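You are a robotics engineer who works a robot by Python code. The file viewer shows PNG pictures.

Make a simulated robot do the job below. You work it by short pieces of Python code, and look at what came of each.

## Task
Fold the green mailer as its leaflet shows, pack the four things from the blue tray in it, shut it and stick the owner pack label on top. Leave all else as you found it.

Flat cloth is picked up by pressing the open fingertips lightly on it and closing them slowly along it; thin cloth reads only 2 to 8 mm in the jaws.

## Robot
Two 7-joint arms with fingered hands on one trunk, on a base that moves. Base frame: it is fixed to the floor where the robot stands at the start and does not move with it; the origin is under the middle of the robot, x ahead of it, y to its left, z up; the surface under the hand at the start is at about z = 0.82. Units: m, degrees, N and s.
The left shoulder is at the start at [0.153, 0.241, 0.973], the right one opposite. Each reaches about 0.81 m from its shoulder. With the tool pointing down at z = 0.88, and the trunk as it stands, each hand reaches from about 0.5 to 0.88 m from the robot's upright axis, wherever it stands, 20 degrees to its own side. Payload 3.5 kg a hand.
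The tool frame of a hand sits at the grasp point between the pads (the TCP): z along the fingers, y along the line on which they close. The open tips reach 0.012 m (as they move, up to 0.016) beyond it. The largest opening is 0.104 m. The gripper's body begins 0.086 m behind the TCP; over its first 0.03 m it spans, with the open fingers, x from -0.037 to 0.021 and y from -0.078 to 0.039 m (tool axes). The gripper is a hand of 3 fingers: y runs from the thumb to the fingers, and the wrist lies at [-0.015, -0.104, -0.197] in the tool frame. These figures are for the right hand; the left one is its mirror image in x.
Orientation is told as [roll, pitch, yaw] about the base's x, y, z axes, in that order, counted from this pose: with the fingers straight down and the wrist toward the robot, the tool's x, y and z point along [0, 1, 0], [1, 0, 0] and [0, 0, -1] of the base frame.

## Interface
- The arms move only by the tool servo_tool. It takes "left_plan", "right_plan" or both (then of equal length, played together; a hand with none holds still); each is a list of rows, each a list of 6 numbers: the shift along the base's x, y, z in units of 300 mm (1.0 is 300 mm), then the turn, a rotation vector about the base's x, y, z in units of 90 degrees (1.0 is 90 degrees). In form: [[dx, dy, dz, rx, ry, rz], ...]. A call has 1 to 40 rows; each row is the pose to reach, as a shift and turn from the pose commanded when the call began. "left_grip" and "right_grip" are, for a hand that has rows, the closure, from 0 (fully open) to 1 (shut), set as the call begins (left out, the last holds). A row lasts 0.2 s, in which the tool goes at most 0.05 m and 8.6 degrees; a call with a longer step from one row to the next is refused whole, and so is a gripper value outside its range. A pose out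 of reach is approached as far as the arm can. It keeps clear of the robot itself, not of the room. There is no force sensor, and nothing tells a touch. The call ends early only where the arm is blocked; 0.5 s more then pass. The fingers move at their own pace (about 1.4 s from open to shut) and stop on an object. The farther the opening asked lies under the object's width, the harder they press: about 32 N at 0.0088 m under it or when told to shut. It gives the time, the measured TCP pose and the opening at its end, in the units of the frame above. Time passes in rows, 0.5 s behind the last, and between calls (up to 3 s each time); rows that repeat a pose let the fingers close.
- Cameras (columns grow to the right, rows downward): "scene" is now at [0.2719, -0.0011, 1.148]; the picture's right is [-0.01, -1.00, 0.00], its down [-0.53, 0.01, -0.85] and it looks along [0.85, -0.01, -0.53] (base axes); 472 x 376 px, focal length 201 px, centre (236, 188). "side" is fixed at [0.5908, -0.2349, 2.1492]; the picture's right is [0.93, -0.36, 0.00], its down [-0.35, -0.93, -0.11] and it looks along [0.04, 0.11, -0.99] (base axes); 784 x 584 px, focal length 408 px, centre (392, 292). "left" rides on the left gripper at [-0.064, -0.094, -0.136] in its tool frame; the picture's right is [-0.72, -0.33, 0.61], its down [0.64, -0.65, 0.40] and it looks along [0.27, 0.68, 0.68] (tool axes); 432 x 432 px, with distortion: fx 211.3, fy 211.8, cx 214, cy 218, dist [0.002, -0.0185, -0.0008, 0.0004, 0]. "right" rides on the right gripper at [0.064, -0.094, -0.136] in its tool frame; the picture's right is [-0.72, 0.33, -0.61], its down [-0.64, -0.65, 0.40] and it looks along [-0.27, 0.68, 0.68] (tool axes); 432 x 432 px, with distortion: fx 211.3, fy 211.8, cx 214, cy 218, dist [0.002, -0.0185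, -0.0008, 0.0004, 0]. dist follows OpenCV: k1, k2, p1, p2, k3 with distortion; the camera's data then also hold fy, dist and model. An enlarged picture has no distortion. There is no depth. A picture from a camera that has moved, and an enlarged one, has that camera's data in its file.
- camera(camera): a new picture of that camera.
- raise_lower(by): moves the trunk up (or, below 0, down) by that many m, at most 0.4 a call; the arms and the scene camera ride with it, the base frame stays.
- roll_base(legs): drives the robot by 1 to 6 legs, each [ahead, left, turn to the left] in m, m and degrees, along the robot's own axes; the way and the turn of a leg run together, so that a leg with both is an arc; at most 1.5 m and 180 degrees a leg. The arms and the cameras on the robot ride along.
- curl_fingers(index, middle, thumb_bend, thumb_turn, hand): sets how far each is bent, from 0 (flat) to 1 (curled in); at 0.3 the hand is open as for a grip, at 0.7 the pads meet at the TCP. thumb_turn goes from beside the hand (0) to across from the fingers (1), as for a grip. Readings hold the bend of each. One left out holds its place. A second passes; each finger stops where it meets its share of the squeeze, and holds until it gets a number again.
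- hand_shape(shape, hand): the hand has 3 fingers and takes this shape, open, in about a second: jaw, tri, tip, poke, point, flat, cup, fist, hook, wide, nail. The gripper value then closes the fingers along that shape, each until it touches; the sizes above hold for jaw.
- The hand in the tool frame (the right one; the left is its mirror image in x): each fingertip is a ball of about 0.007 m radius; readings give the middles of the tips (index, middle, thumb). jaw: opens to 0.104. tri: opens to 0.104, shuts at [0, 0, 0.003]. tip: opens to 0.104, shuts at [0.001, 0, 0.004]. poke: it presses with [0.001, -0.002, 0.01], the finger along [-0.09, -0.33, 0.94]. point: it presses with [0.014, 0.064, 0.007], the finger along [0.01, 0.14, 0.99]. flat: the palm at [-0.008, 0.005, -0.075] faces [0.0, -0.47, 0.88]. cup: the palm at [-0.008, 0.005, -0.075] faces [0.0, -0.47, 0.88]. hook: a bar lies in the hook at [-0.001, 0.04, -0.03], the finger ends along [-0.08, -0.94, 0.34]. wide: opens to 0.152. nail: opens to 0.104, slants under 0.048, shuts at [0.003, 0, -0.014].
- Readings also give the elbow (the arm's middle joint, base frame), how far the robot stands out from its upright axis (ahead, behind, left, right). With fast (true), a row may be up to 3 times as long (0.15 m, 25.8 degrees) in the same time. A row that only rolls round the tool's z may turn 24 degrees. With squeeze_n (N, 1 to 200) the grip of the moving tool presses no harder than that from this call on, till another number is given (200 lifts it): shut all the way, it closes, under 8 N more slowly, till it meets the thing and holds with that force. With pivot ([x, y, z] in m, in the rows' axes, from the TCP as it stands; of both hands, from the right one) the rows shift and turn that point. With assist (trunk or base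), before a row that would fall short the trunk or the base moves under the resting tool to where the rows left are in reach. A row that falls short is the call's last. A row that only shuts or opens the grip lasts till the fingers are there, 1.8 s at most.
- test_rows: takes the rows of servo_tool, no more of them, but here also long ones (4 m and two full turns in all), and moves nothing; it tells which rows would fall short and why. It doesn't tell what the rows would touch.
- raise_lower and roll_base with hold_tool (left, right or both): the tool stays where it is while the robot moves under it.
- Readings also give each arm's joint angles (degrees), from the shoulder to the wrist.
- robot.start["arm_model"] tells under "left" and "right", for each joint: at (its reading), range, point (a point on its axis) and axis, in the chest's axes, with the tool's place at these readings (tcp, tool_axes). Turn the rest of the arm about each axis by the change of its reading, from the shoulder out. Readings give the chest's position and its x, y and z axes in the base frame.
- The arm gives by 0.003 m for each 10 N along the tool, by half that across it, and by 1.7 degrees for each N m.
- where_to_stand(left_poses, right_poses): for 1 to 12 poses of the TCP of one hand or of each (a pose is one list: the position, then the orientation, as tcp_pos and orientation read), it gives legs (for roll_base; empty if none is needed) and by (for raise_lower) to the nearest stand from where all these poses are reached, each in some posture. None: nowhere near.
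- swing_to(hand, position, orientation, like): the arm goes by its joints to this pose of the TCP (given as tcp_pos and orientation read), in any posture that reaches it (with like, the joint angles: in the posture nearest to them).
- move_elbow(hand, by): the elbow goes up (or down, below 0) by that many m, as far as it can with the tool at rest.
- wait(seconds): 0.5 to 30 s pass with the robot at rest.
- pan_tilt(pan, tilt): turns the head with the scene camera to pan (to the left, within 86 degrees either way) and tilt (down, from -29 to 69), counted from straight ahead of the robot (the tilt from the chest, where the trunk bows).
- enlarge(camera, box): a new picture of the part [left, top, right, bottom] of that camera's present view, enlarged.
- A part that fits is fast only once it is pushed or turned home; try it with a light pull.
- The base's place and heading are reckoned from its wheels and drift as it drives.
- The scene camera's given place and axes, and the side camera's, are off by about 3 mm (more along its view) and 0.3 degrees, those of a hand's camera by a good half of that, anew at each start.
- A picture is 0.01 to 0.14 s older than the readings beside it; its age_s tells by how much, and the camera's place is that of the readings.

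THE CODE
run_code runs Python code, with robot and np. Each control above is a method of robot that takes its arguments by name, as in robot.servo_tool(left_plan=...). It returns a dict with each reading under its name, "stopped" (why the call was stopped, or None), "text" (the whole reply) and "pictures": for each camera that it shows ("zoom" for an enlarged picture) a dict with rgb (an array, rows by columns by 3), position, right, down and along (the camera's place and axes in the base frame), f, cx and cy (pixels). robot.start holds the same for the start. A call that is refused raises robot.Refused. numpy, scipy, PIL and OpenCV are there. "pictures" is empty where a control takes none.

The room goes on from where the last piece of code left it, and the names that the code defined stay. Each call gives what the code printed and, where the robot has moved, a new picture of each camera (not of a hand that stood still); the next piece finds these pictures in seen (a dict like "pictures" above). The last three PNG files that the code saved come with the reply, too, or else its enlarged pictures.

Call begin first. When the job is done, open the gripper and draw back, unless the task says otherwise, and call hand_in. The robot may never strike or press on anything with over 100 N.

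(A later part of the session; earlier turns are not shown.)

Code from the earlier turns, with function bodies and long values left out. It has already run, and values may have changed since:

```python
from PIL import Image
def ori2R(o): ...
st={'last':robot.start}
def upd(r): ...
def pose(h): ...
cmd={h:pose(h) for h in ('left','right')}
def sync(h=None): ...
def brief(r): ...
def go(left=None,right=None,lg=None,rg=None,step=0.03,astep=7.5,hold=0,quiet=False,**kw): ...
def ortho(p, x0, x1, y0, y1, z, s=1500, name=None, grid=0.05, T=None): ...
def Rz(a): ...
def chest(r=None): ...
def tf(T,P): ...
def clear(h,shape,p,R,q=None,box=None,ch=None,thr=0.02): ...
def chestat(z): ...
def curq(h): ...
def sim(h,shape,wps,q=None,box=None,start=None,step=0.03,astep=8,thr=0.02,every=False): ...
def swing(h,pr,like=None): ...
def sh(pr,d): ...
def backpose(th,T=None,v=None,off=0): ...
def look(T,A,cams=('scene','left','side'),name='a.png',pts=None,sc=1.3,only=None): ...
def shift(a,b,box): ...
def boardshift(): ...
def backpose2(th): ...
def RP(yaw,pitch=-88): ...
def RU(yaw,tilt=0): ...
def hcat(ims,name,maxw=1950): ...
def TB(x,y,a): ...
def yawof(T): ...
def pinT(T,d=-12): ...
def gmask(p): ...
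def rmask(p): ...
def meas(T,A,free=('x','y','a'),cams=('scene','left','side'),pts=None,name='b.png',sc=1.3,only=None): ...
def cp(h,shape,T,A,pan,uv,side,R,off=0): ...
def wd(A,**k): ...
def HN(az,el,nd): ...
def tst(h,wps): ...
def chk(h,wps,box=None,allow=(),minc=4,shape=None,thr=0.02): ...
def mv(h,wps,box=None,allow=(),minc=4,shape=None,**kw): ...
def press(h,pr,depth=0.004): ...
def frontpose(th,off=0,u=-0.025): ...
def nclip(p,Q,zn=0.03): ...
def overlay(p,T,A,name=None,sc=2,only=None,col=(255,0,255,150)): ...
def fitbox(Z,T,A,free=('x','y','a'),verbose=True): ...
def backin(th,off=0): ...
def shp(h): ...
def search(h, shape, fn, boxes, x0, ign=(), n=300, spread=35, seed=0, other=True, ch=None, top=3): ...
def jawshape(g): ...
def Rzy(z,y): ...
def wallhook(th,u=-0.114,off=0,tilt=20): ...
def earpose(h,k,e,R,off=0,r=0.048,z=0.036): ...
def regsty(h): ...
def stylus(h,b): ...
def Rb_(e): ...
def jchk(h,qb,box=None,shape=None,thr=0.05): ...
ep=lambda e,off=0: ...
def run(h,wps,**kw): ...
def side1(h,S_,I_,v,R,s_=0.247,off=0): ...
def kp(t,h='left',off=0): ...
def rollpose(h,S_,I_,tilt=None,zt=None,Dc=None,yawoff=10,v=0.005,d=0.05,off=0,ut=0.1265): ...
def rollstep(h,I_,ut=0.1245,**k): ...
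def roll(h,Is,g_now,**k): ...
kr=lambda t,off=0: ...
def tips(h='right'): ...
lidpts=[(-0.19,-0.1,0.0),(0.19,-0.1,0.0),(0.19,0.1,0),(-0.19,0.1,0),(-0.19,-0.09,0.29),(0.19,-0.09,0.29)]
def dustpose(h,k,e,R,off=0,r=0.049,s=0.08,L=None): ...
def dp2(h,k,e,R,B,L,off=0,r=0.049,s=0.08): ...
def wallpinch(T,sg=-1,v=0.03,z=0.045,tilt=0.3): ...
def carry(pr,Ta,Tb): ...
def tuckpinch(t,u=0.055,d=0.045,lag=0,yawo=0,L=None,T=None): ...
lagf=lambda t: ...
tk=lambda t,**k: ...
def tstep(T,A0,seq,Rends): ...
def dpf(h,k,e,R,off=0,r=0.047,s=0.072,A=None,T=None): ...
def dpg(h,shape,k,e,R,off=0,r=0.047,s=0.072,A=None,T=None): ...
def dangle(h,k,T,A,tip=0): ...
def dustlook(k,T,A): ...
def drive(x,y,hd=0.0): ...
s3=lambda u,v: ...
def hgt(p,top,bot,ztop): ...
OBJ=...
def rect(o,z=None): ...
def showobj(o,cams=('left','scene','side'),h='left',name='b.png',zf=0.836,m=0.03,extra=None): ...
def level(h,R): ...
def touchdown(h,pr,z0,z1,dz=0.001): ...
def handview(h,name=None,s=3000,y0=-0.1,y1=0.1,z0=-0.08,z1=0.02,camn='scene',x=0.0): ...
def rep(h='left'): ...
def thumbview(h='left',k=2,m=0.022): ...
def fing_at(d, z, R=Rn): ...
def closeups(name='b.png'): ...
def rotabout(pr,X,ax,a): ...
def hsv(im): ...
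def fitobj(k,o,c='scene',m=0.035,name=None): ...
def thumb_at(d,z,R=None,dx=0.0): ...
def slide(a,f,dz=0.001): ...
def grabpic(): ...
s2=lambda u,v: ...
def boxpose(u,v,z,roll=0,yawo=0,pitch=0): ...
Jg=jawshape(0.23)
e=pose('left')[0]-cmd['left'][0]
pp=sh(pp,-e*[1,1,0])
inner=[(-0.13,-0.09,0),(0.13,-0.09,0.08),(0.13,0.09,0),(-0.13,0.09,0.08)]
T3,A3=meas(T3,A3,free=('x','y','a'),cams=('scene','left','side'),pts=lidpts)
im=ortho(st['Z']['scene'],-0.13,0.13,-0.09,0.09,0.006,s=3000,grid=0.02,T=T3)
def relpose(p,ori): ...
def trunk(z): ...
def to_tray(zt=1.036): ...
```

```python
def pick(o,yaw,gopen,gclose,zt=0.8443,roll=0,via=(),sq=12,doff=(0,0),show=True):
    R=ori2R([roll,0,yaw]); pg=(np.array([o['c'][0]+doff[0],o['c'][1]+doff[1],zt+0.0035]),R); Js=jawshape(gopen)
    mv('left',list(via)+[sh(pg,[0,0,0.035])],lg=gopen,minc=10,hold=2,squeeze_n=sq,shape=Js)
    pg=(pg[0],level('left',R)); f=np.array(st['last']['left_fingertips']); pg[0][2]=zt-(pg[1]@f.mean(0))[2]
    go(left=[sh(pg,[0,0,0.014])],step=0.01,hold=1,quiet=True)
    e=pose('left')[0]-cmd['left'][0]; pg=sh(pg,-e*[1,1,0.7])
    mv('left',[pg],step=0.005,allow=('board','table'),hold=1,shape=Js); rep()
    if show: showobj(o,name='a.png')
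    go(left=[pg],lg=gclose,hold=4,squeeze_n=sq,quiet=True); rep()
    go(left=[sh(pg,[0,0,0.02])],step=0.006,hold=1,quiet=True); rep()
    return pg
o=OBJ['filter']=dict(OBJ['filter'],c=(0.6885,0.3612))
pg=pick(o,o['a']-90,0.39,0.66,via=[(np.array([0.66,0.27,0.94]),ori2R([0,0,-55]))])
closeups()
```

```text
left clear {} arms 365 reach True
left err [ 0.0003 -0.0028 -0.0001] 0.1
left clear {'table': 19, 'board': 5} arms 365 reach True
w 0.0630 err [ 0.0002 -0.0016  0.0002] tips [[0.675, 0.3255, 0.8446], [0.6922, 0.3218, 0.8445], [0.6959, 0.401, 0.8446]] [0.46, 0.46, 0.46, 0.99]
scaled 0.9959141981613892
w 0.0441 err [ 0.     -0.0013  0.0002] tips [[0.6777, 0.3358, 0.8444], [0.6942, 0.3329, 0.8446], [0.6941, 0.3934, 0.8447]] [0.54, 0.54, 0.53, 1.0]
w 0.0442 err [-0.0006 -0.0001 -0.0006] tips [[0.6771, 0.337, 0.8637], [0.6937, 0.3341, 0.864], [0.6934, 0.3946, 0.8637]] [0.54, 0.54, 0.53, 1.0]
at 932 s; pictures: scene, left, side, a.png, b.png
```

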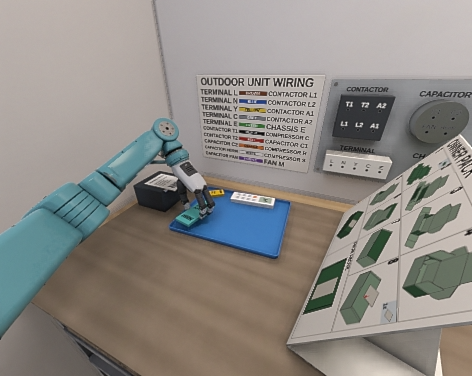

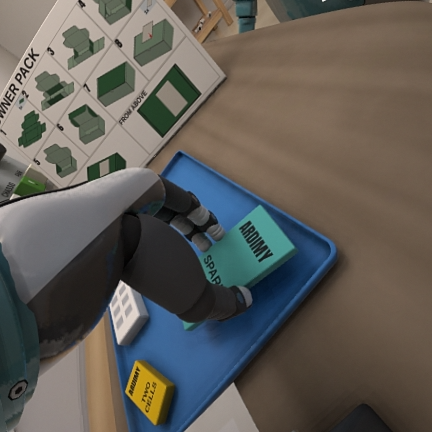

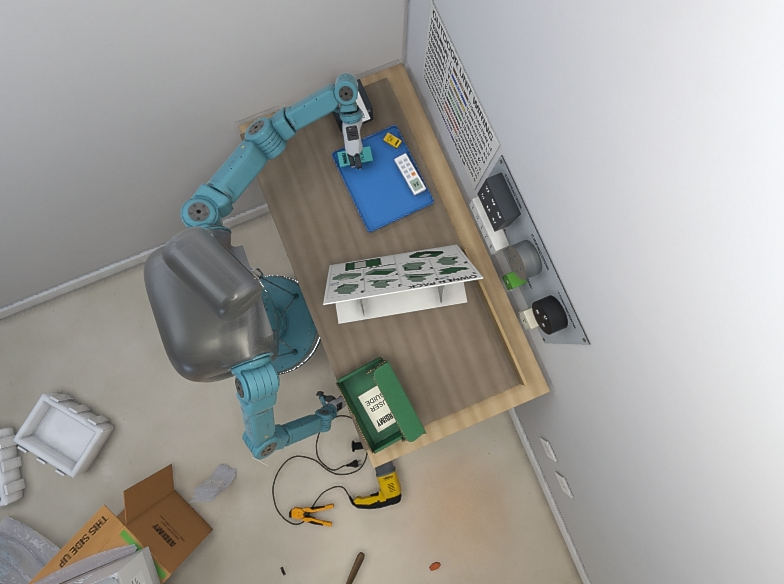

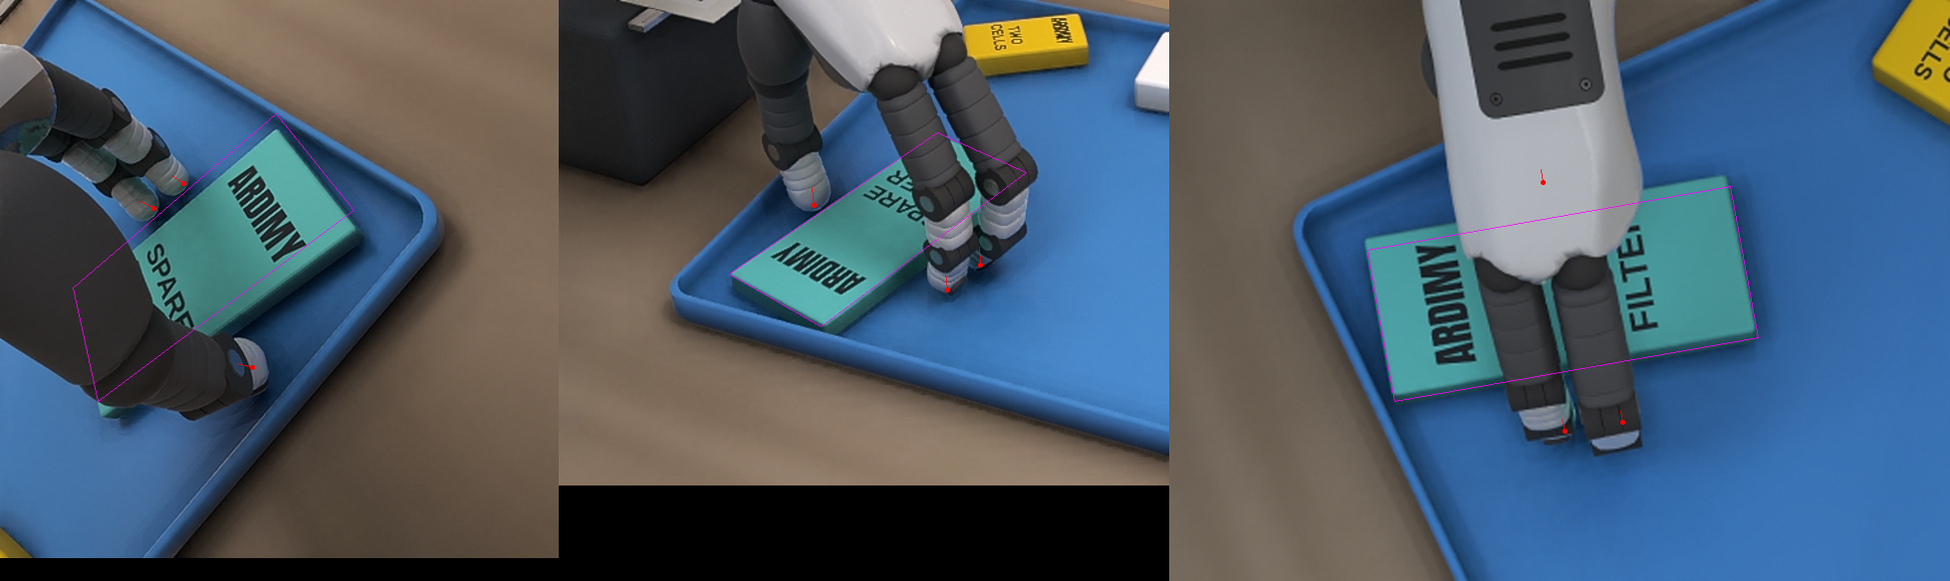

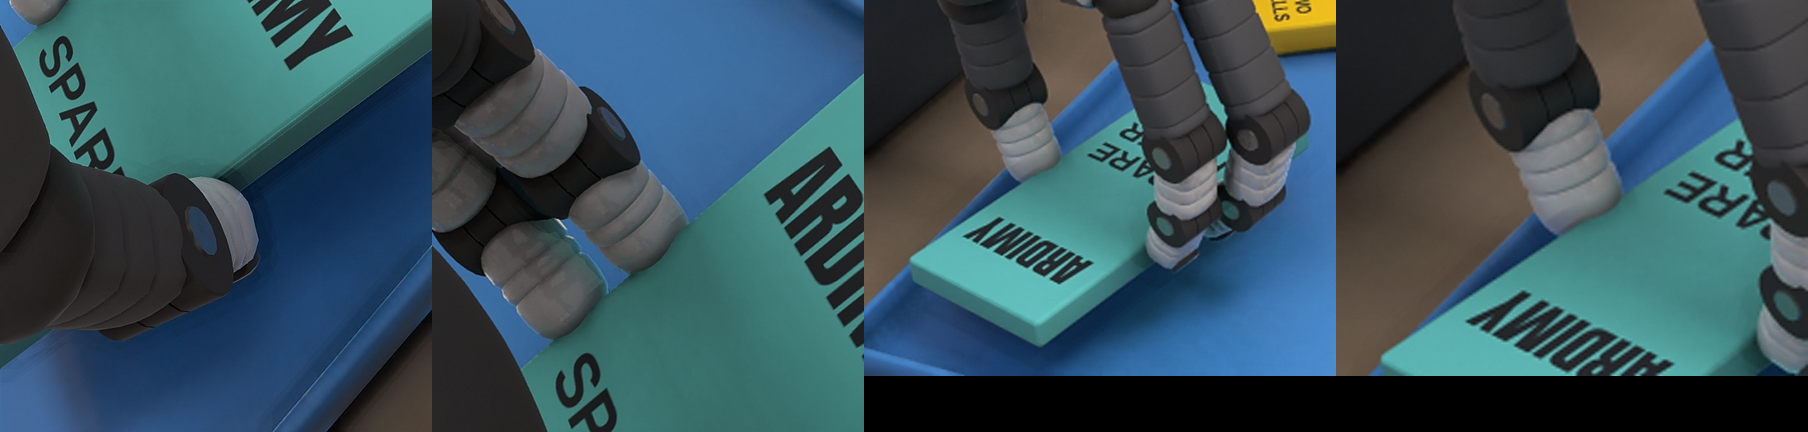

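```python
im0=grabpic()
r=mv('left',[sh(cmd['left'],[0,-0.03,0.02]),(np.array([0.70,0.26,0.90]),ori2R([0,0,-65])),(np.array([0.70,0.22,0.89]),ori2R([0,0,0]))],minc=10,astep=6,shape=jawshape(0.57)); rep()
r=upd(robot.wait(seconds=8)); rep()
im1=grabpic()
Image.fromarray(np.concatenate([im0,im1,(im0//2+im1//2)],1)).save('b.png')
```

```text
left clear {} arms 365 reach True
w 0.0439 err [ 0.0002 -0.0009  0.0012] tips [[0.7285, 0.2137, 0.8873], [0.7283, 0.2305, 0.8876], [0.6682, 0.2201, 0.888]] [0.54, 0.54, 0.53, 1.0]
w 0.0439 err [ 0.0001 -0.0009  0.0012] tips [[0.7284, 0.2137, 0.8873], [0.7283, 0.2305, 0.8876], [0.6682, 0.2189, 0.8887]] [0.54, 0.54, 0.54, 1.0]
at 944 s; pictures: scene, left, side, b.png
```

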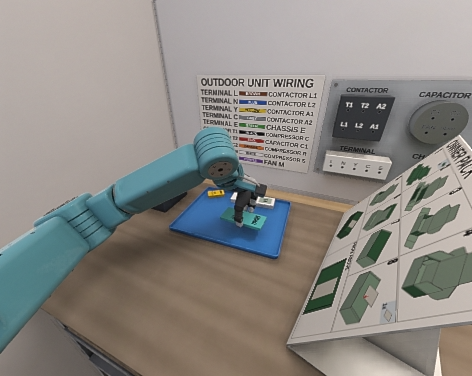

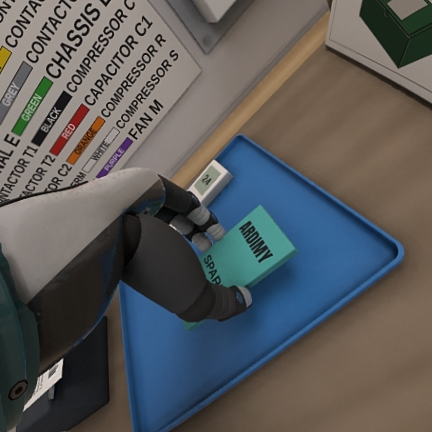

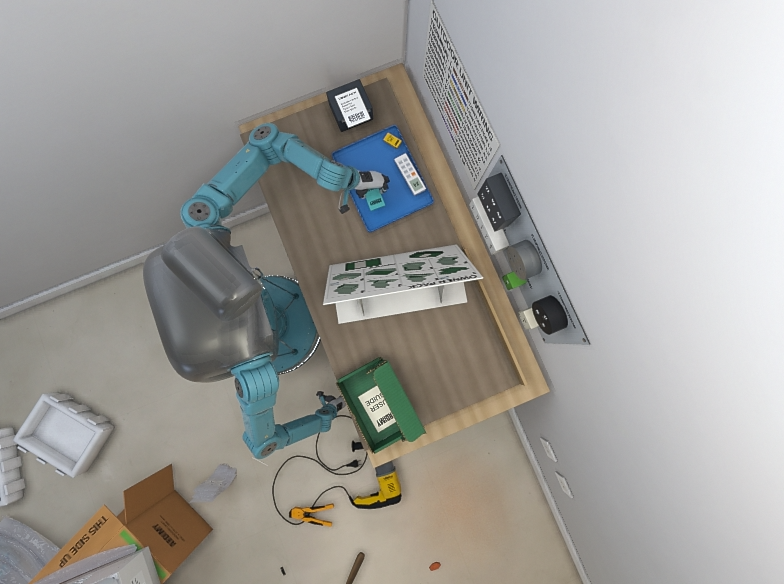

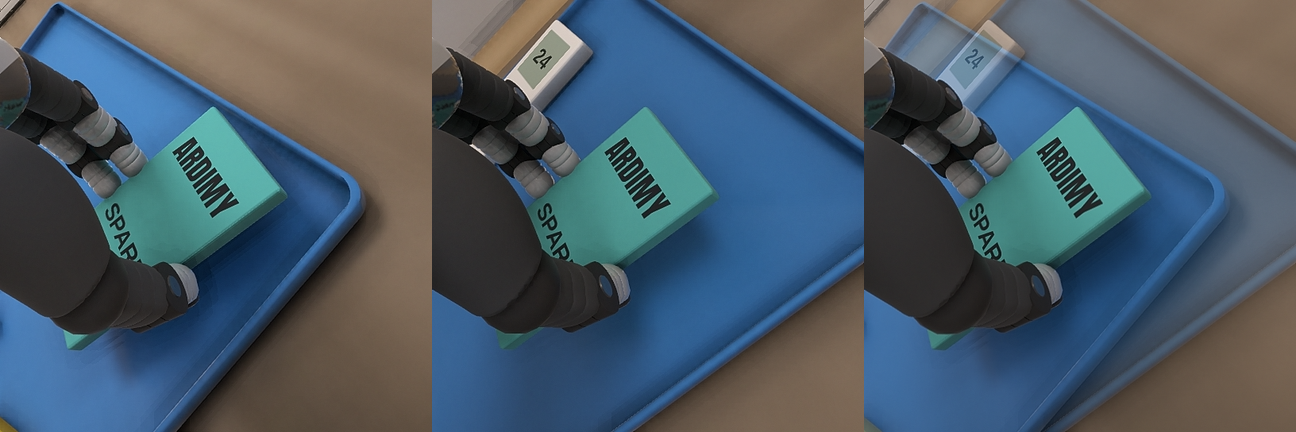

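```python
def to_box(Js):
    global T3,A3
    mv('left',[(np.array([0.63,0.17,0.96]),ori2R([0,0,0]))],minc=15,shape=Js)
    trunk(1.256); drive(-0.06,-0.30); upd(robot.pan_tilt(pan=-10,tilt=42))
    mv('left',[(np.array([0.43,-0.30,1.17]),ori2R([0,0,5])),(np.array([0.425,-0.38,1.14]),ori2R([0,0,7]))],box=(T3,A3),minc=30,shape=Js)
    trunk(1.107); rep()
    T3,A3=meas(T3,A3,free=('x','y','a'),cams=('scene','left','side'),pts=lidpts,name=None)
def lower_in(u,v,z,Js,yawo=0,roll=0):
    pp=boxpose(u,v,z,yawo=yawo,roll=roll)
    mv('left',[sh(pp,[-0.015,0,0.955-z]),sh(pp,[0,0,0.92-z])],box=(T3,A3),shape=Js,hold=1)
    e=pose('left')[0]-cmd['left'][0]; pp=sh(pp,-e*[1,1,0])
    mv('left',[sh(pp,[0,0,0.008])],box=(T3,A3),shape=Js,step=0.012,hold=1,minc=2); rep()
    meas(T3,A3,free=(),cams=('scene','left','side'),pts=inner,only='base'); return pp
zpick=0.8445+0.0035; Jf=jawshape(0.57)
to_box(Jf)
pp=lower_in(-0.018,-0.002,zpick+0.003,Jf)
```

```text
left clear {} arms 365 reach True
base [-0.053, -0.2918, -0.5] stands out [0.608, 0.24, 0.43, 0.508]
left clear {} arms 263 reach True
w 0.0442 err [0. 0. 0.] tips [[0.454, -0.3824, 0.9888], [0.452, -0.3657, 0.9886], [0.3942, -0.3848, 0.9895]] [0.54, 0.54, 0.54, 1.0]
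fit {'x': 0.4825, 'y': -0.4036, 'a': 97.3} cost 0.0378
left clear {} arms 226 reach True
left clear {'L': 15, 'B': 15, 'board': 16, 'base': 14} arms 252 reach True
w 0.0441 err [-0.0013  0.0008  0.0016] tips [[0.513, -0.4224, 0.8568], [0.5108, -0.4057, 0.8566], [0.4529, -0.4227, 0.8574]] [0.54, 0.53, 0.54, 1.0]
at 961 s; pictures: scene, right, left, side, b.png
```

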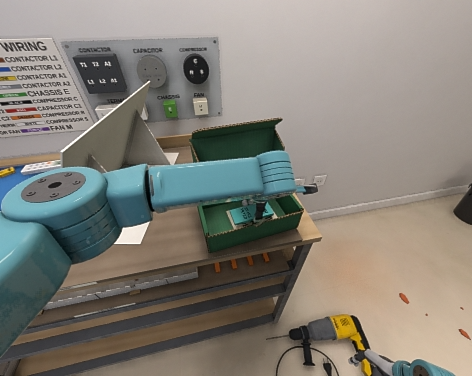

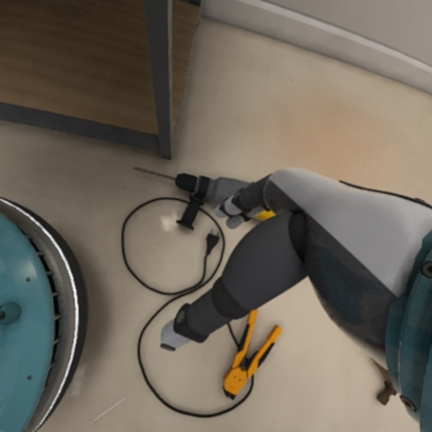

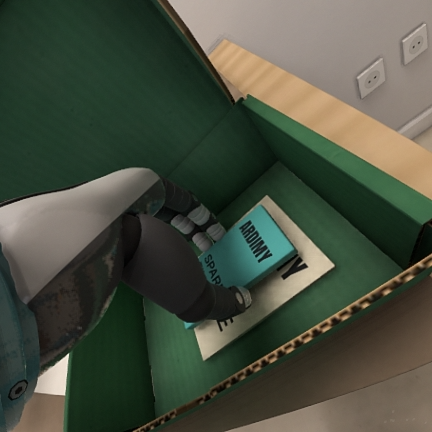

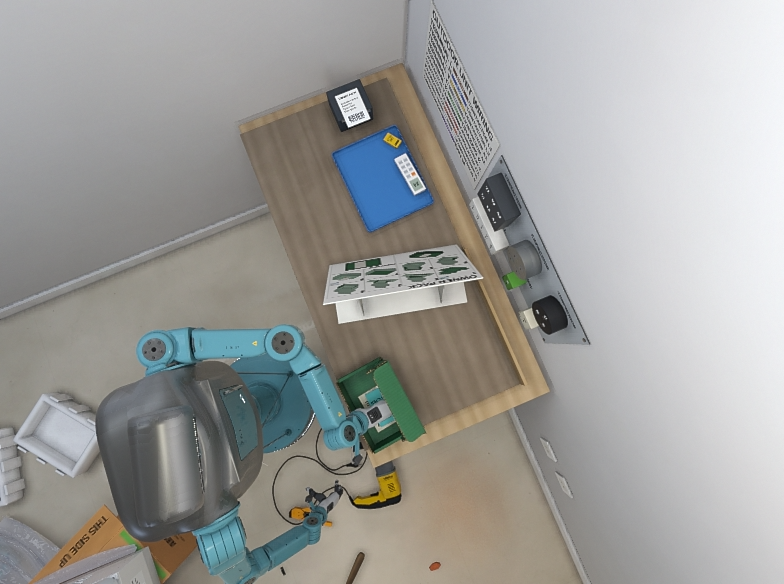

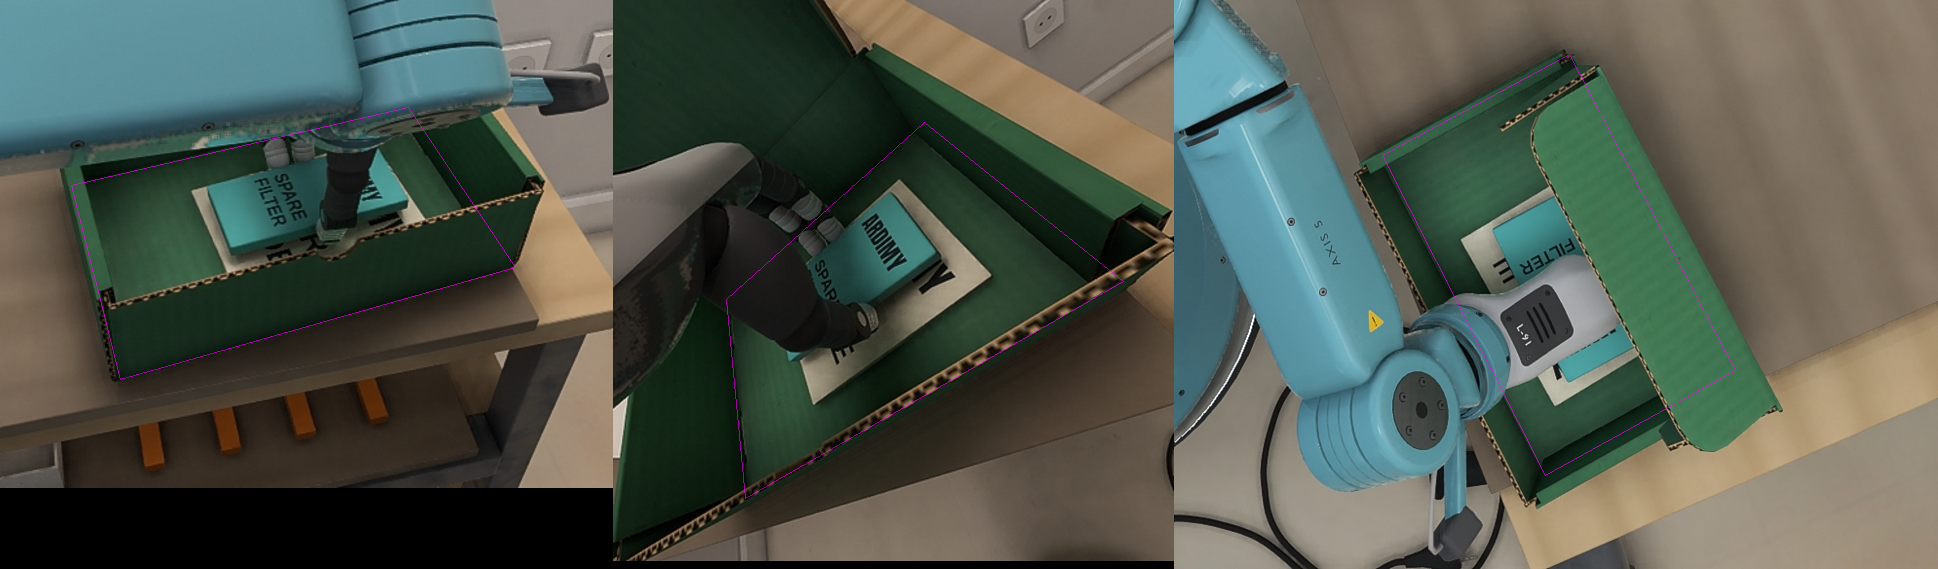

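```python
def release(pp,g,dz=-0.001):
    global T3,A3
    go(left=[sh(pp,[0,0,dz])],step=0.004,hold=1,quiet=True); rep()
    go(left=[cmd['left']],lg=g,hold=4,quiet=True); rep()
    mv('left',[sh(pp,[0,0,0.925-pp[0][2]]),sh(pp,[-0.04,0,0.965-pp[0][2]]),(np.array([0.40,-0.30,1.0]),ori2R([0,0,0]))],box=(T3,A3),shape=jawshape(g),allow=('base','board'),step=0.02,minc=3)
    meas(T3,A3,free=(),cams=('scene','left','side'),pts=inner,only='base',name='c.png')
release(pp,0.43)
Zin=st['Z']
im=ortho(Zin['scene'],-0.13,0.13,-0.09,0.09,0.016,s=3000,grid=0.02,T=T3); im.rotate(90,expand=True).save('a.png')
to_tray()
OBJ['remote']=fitobj('remote',OBJ['remote'],c='side',name='b.png')
```

```text
w 0.0442 err [-0.0002  0.0008  0.0019] tips [[0.5141, -0.4224, 0.8482], [0.511, -0.4056, 0.8478], [0.4534, -0.4246, 0.8486]] [0.54, 0.54, 0.54, 1.0]
w 0.0605 err [0.0002 0.0008 0.0016] tips [[0.5228, -0.4223, 0.8481], [0.5209, -0.406, 0.847], [0.4469, -0.426, 0.8491]] [0.47, 0.47, 0.47, 1.0]
left clear {'base': 20, 'B': 11, 'L': 11} arms 218 reach True
left clear {} arms 279 reach True
left err [-0.0025 -0.0005 -0.001 ] 0.2
base [0.082, 0.0269, -0.2] stands out [0.619, 0.24, 0.455, 0.509]
t=979.1 stopped=None
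 left [0.6331 0.1665 0.9608] [ 0.  -0.2  0.1] w=0.0606 q=[  94.9   30.5  -48.3  117.1   54.9 -115.2   62.7]
 right [ 0.2684 -0.3617  0.3606] [ 16.7  28.3 -18.4] w=0.0979 q=[-15.8  33.8  -5.2  70.   68.  -28.7  -5.5]
[0.619, 0.24, 0.448, 0.509] [0.4792, 0.4019, 0.9912]
remote side c [0.8395 0.2506] a -82.2 size 0.1394 0.0432
at 979 s; pictures: scene, right, left, side, c.png, a.png, b.png
```

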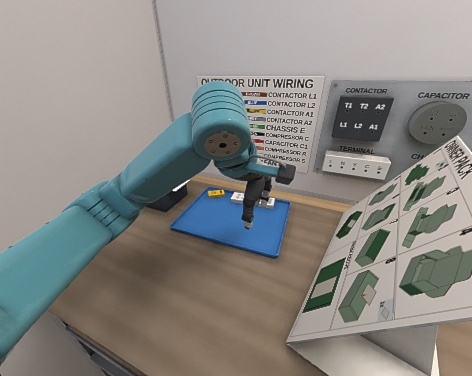

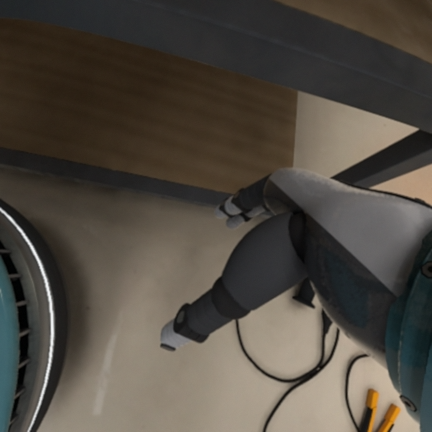

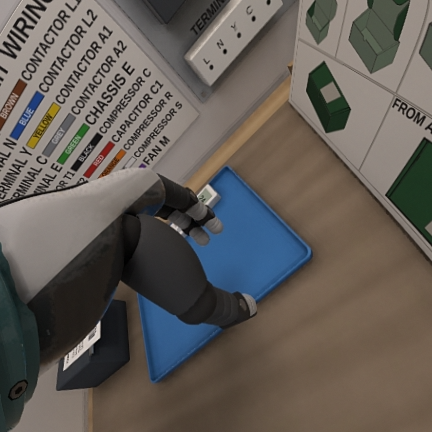

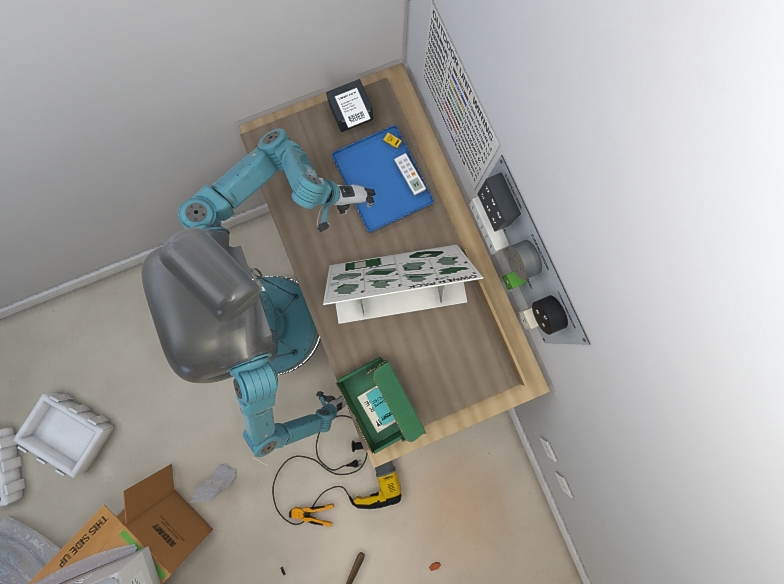

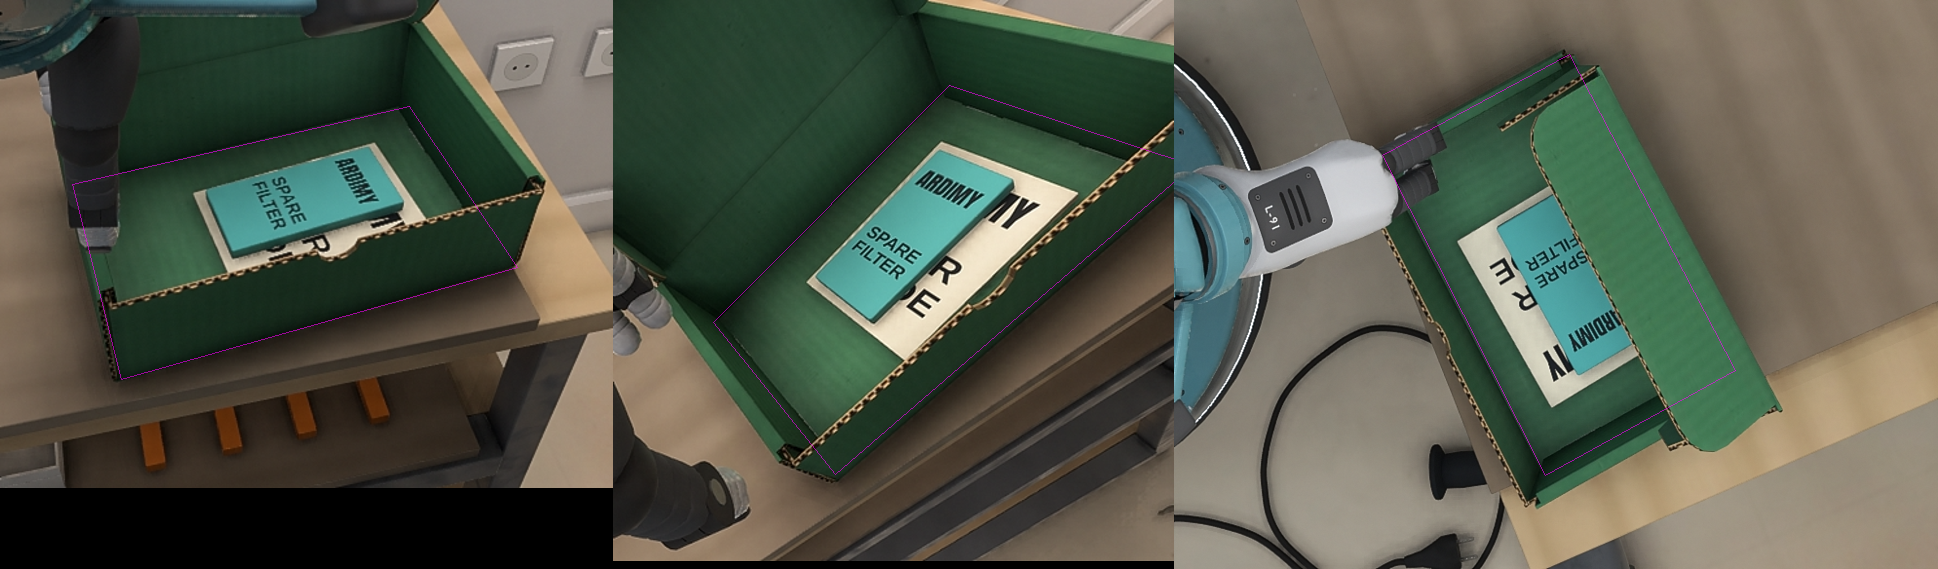

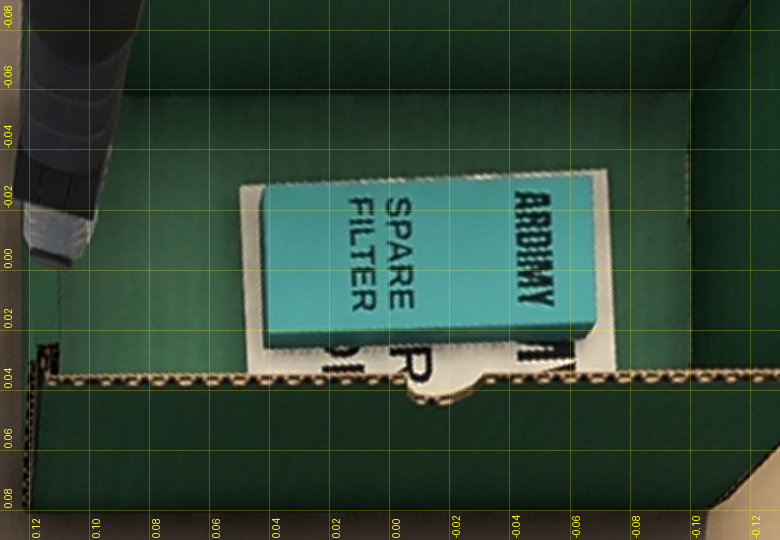

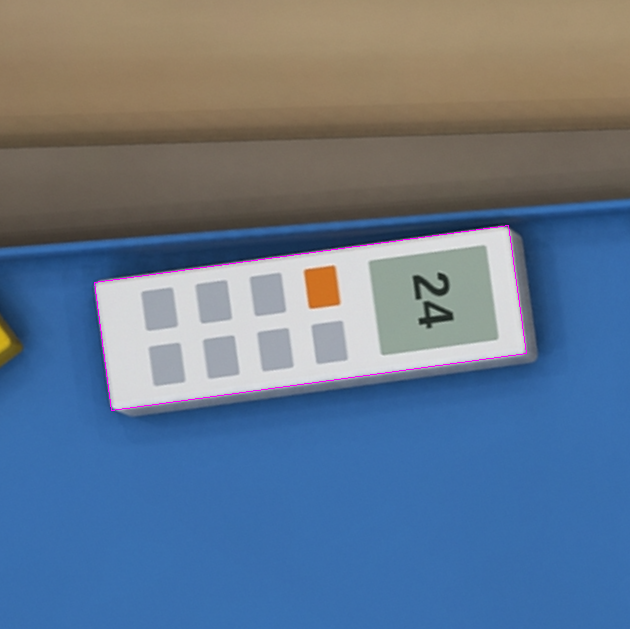

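```python
o=OBJ['remote']=dict(OBJ['remote'],c=(0.8395,0.2485)); yw=o['a']+90; R=ori2R([0,0,yw]); yt=R[:,1]
C0=np.array([*o['c'],0.]); Js=jawshape(0.3)
pd=(C0-0.0105*yt+[0,0,0.852+0.004],R)
r=mv('left',[(np.array([0.76,0.23,0.92]),R),sh(pd,[0,0,0.025])],lg=0.3,hold=2,shape=Js,minc=10); rep()
e=pose('left')[0]-cmd['left'][0]; pd=sh(pd,-e*[1,1,0.7])
r=mv('left',[pd],step=0.006,hold=1,shape=Js); rep()
showobj(o,name='a.png')
r=go(left=[sh(pd,-0.015*yt),sh(pd,-0.032*yt-[0,0,0.003])],step=0.006,hold=1,quiet=True); rep()
r=go(left=[sh(cmd['left'],0.008*yt),sh(cmd['left'],0.008*yt+[0,0,0.035])],step=0.012,quiet=True)
o2=dict(o,c=tuple((C0-0.027*yt)[:2])); showobj(o2)
```

```text
left clear {} arms 365 reach True
w 0.0715 err [-0.0008 -0.0005 -0.002 ] tips [[0.8715, 0.2462, 0.8743], [0.8705, 0.2637, 0.8747], [0.7846, 0.2406, 0.8773]] [0.42, 0.42, 0.43, 0.99]
left clear {'board': 14} arms 365 reach True
w 0.0715 err [0.0009 0.0007 0.0003] tips [[0.874, 0.2478, 0.8532], [0.873, 0.2653, 0.8536], [0.7871, 0.2424, 0.8558]] [0.42, 0.42, 0.43, 0.99]
scaled 0.9959141981613892
w 0.0725 err [-0.0001  0.0017 -0.0002] tips [[0.8413, 0.2444, 0.8497], [0.8402, 0.261, 0.8498], [0.7544, 0.239, 0.8523]] [0.42, 0.42, 0.42, 0.99]
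scaled 0.9959141981613892
at 985 s; pictures: scene, left, side, a.png, b.png
```

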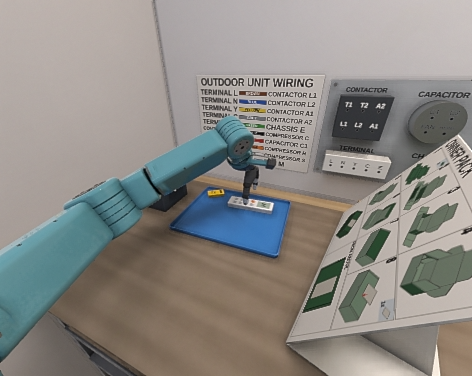

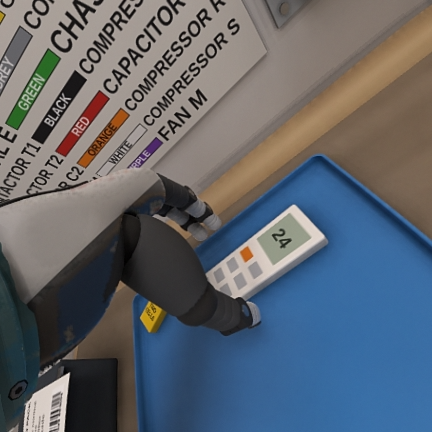

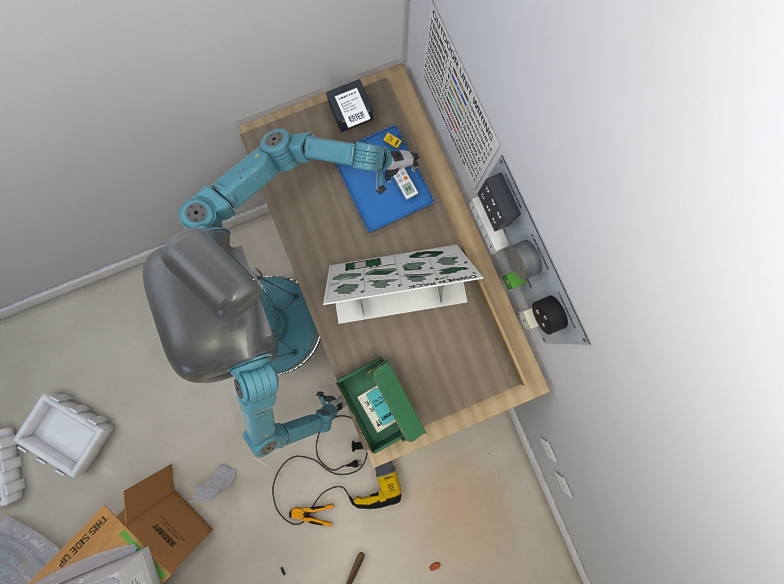

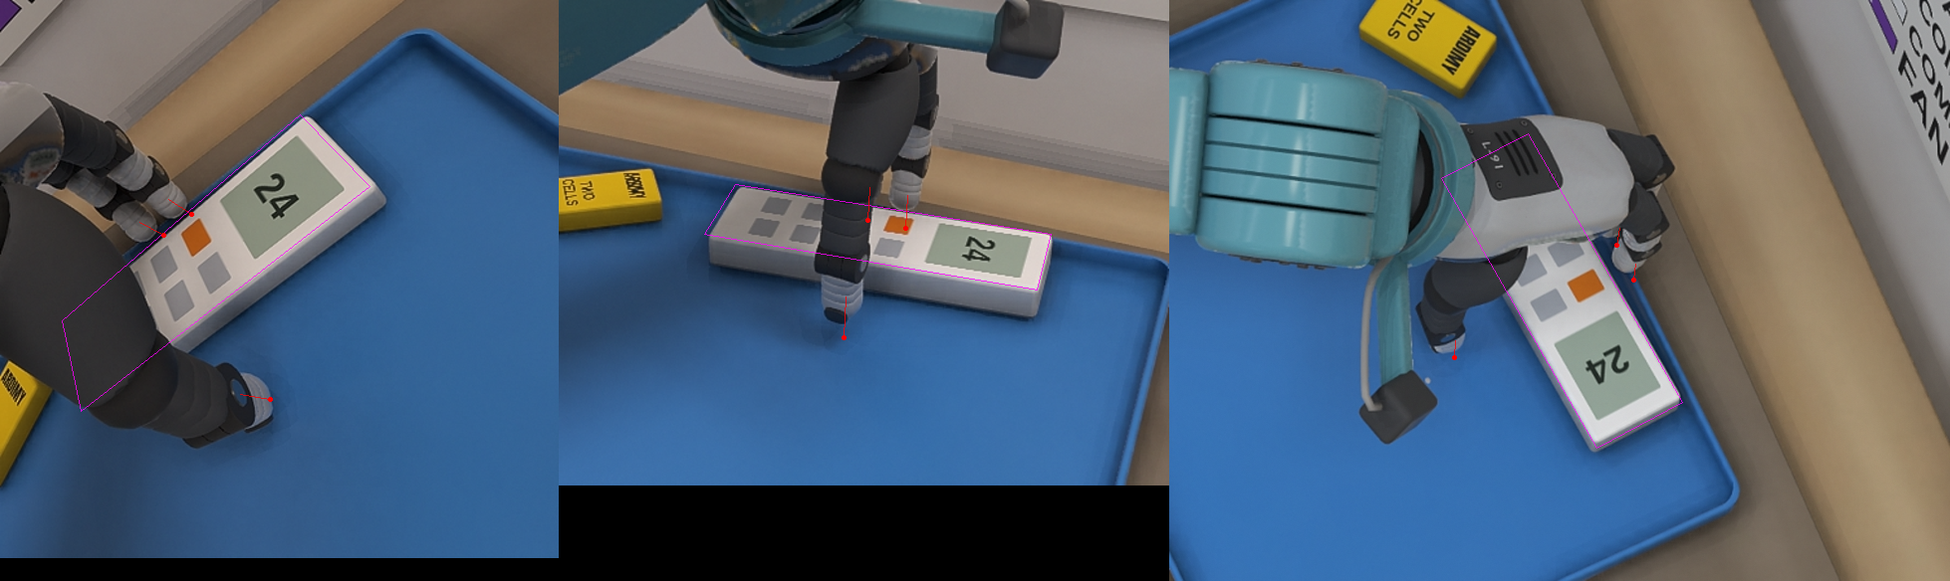

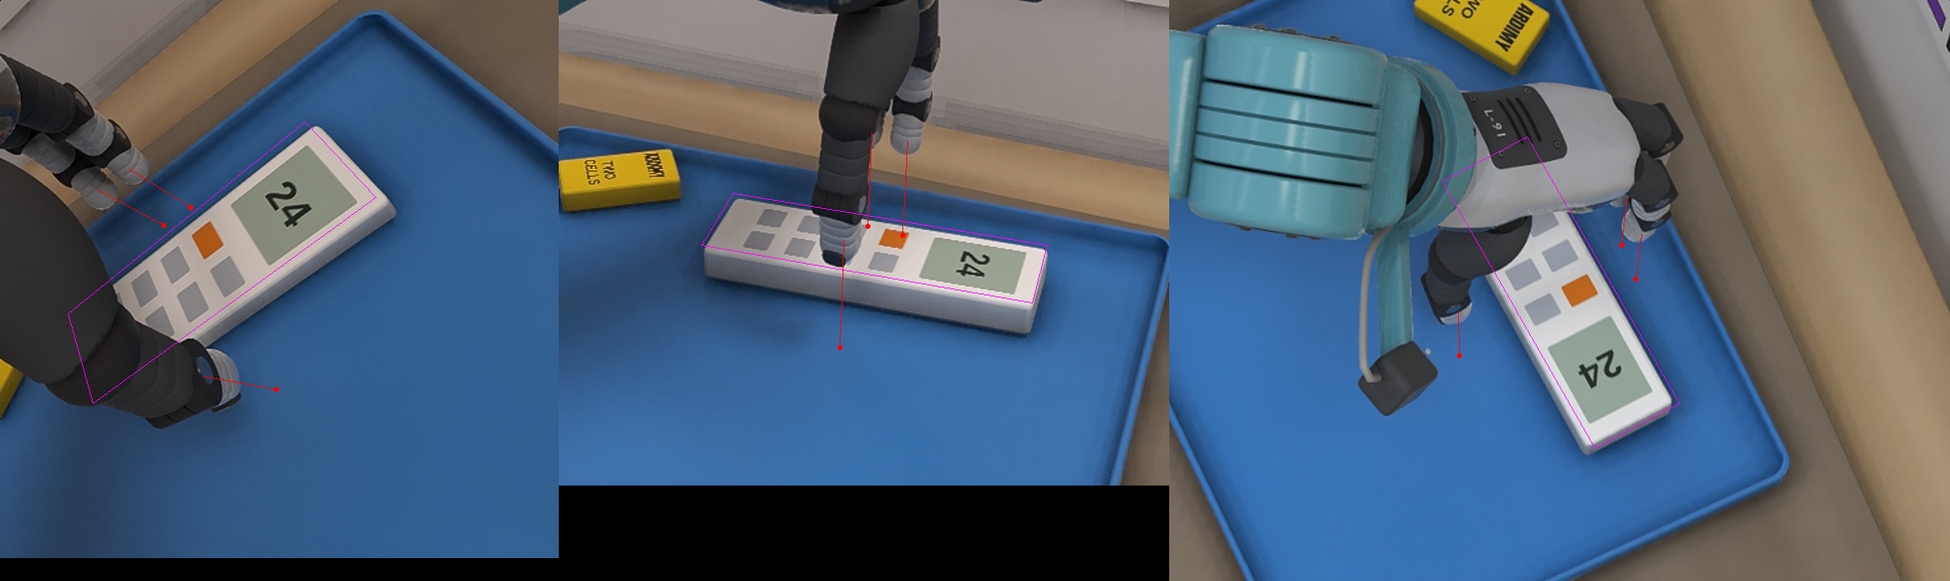

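```python
o=OBJ['remote']=dict(o,c=tuple((C0-0.029*yt)[:2]),a=-83)
pg=pick(o,7,0.42,0.75,zt=0.8448,sq=14,doff=(0,-0.002),show=False)
im0=grabpic()
r=mv('left',[(np.array([0.74,0.23,0.885]),ori2R([0,0,0]))],shape=jawshape(0.63))
r=upd(robot.wait(seconds=6)); rep()
im1=grabpic()
Image.fromarray(np.concatenate([im0,im1,(im0//2+im1//2)],1)).save('c.png')
closeups()
```

```text
left clear {} arms 365 reach True
left clear {'table': 20, 'board': 6} arms 365 reach True
left err [ 0.0005  0.003  -0.0004] 0.5
w 0.0600 err [ 0.0005  0.003  -0.0004] tips [[0.8471, 0.2426, 0.8447], [0.8459, 0.2595, 0.845], [0.7726, 0.2385, 0.8456]] [0.47, 0.47, 0.47, 1.0]
left err [ 0.0004  0.0032 -0.0007] 0.5
w 0.0393 err [ 0.0004  0.0032 -0.0007] tips [[0.8357, 0.2413, 0.8437], [0.8348, 0.2577, 0.8438], [0.7824, 0.2401, 0.8457]] [0.56, 0.56, 0.55, 1.0]
left err [ 0.0005  0.0026 -0.0014] 0.5
w 0.0393 err [ 0.0005  0.0026 -0.0014] tips [[0.8358, 0.2407, 0.863], [0.8349, 0.2571, 0.8631], [0.7825, 0.2395, 0.865]] [0.56, 0.56, 0.55, 1.0]
left clear {} arms 365 reach True
w 0.0380 err [ 0.001   0.0003 -0.0009] tips [[0.7669, 0.2243, 0.8803], [0.7672, 0.241, 0.8798], [0.7122, 0.2309, 0.8816]] [0.56, 0.56, 0.55, 1.0]
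at 998 s; pictures: scene, left, side, c.png, b.png
```

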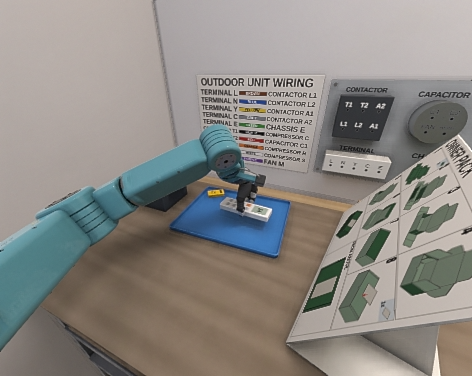

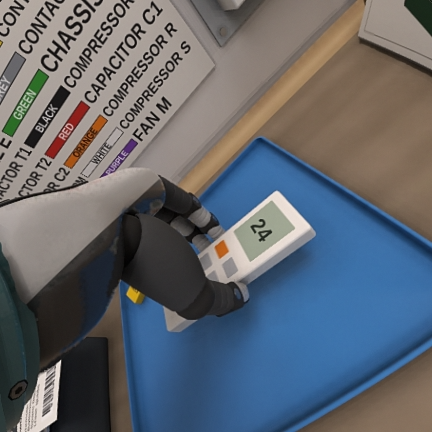

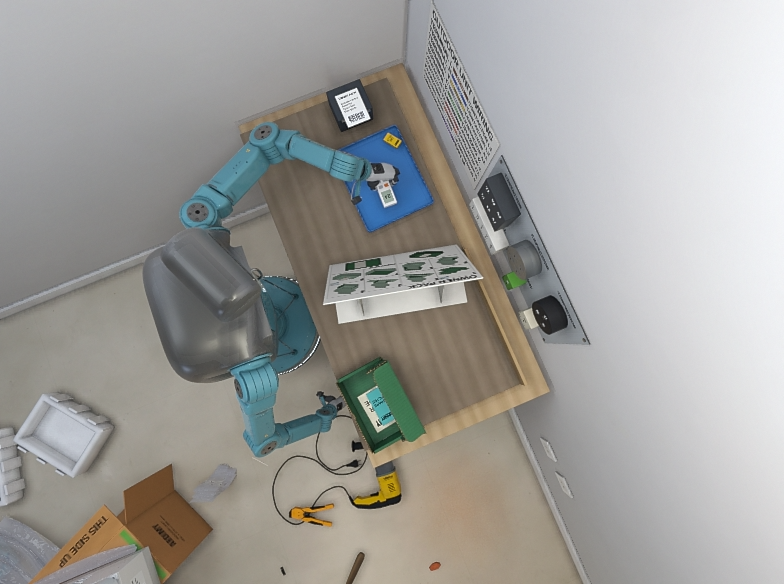

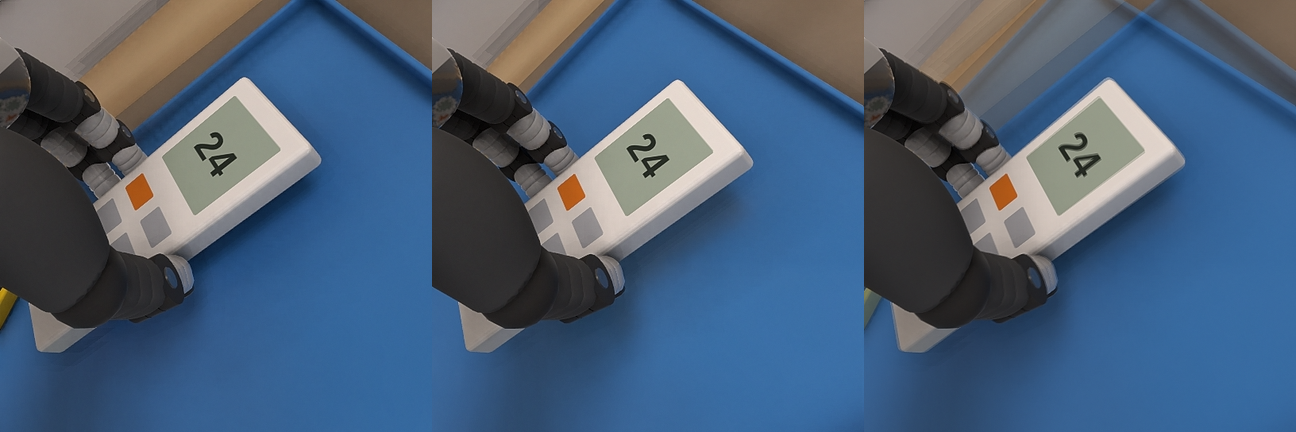

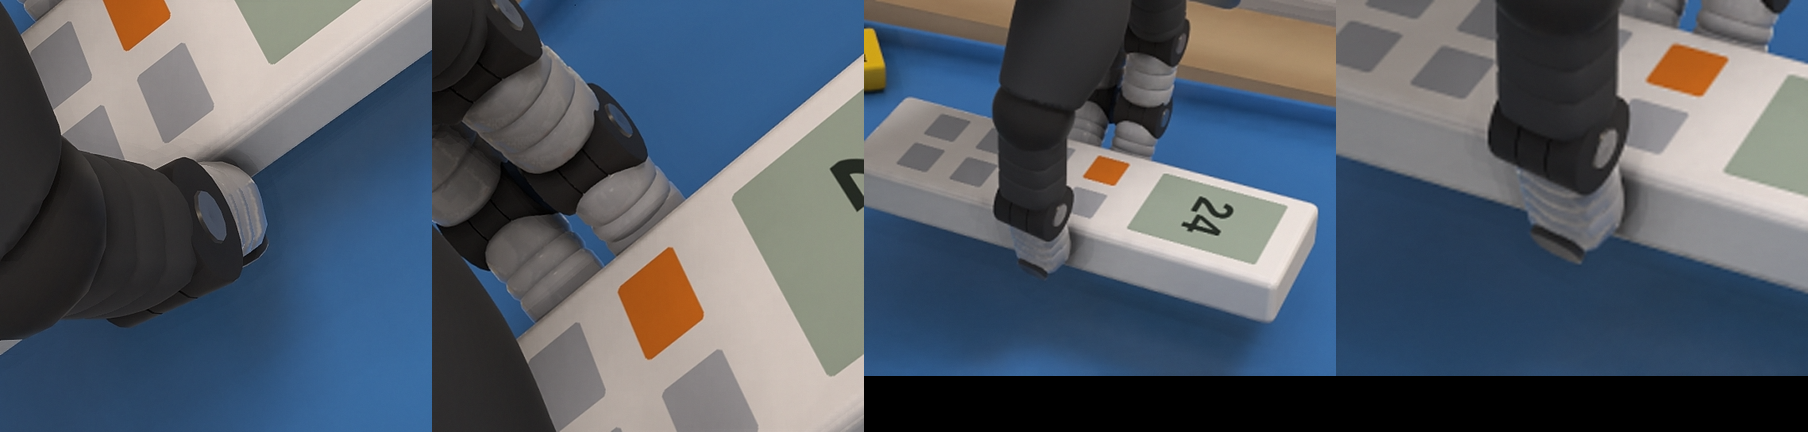

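```python
Jr=jawshape(0.63)
to_box(Jr)
pp=lower_in(-0.015,-0.005,0.8608,Jr)
```

```text
left clear {} arms 365 reach True
base [-0.0618, -0.3024, -0.3] stands out [0.609, 0.24, 0.434, 0.509]
left clear {} arms 269 reach True
left err [ 0.0025 -0.0005 -0.0002] 0.2
w 0.0376 err [0. 0. 0.] tips [[0.4523, -0.382, 0.9842], [0.4514, -0.365, 0.9852], [0.3992, -0.383, 0.9852]] [0.56, 0.56, 0.55, 1.0]
fit {'x': 0.4812, 'y': -0.4036, 'a': 97.5} cost 0.0518
left clear {'L': 19} arms 235 reach True
left clear {'L': 11, 'B': 11} arms 261 reach True
w 0.0377 err [-0.      0.0011 -0.001 ] tips [[0.5141, -0.418, 0.8638], [0.5131, -0.401, 0.8646], [0.4611, -0.4195, 0.8647]] [0.56, 0.56, 0.55, 1.0]
at 1016 s; pictures: scene, right, left, side, b.png
```

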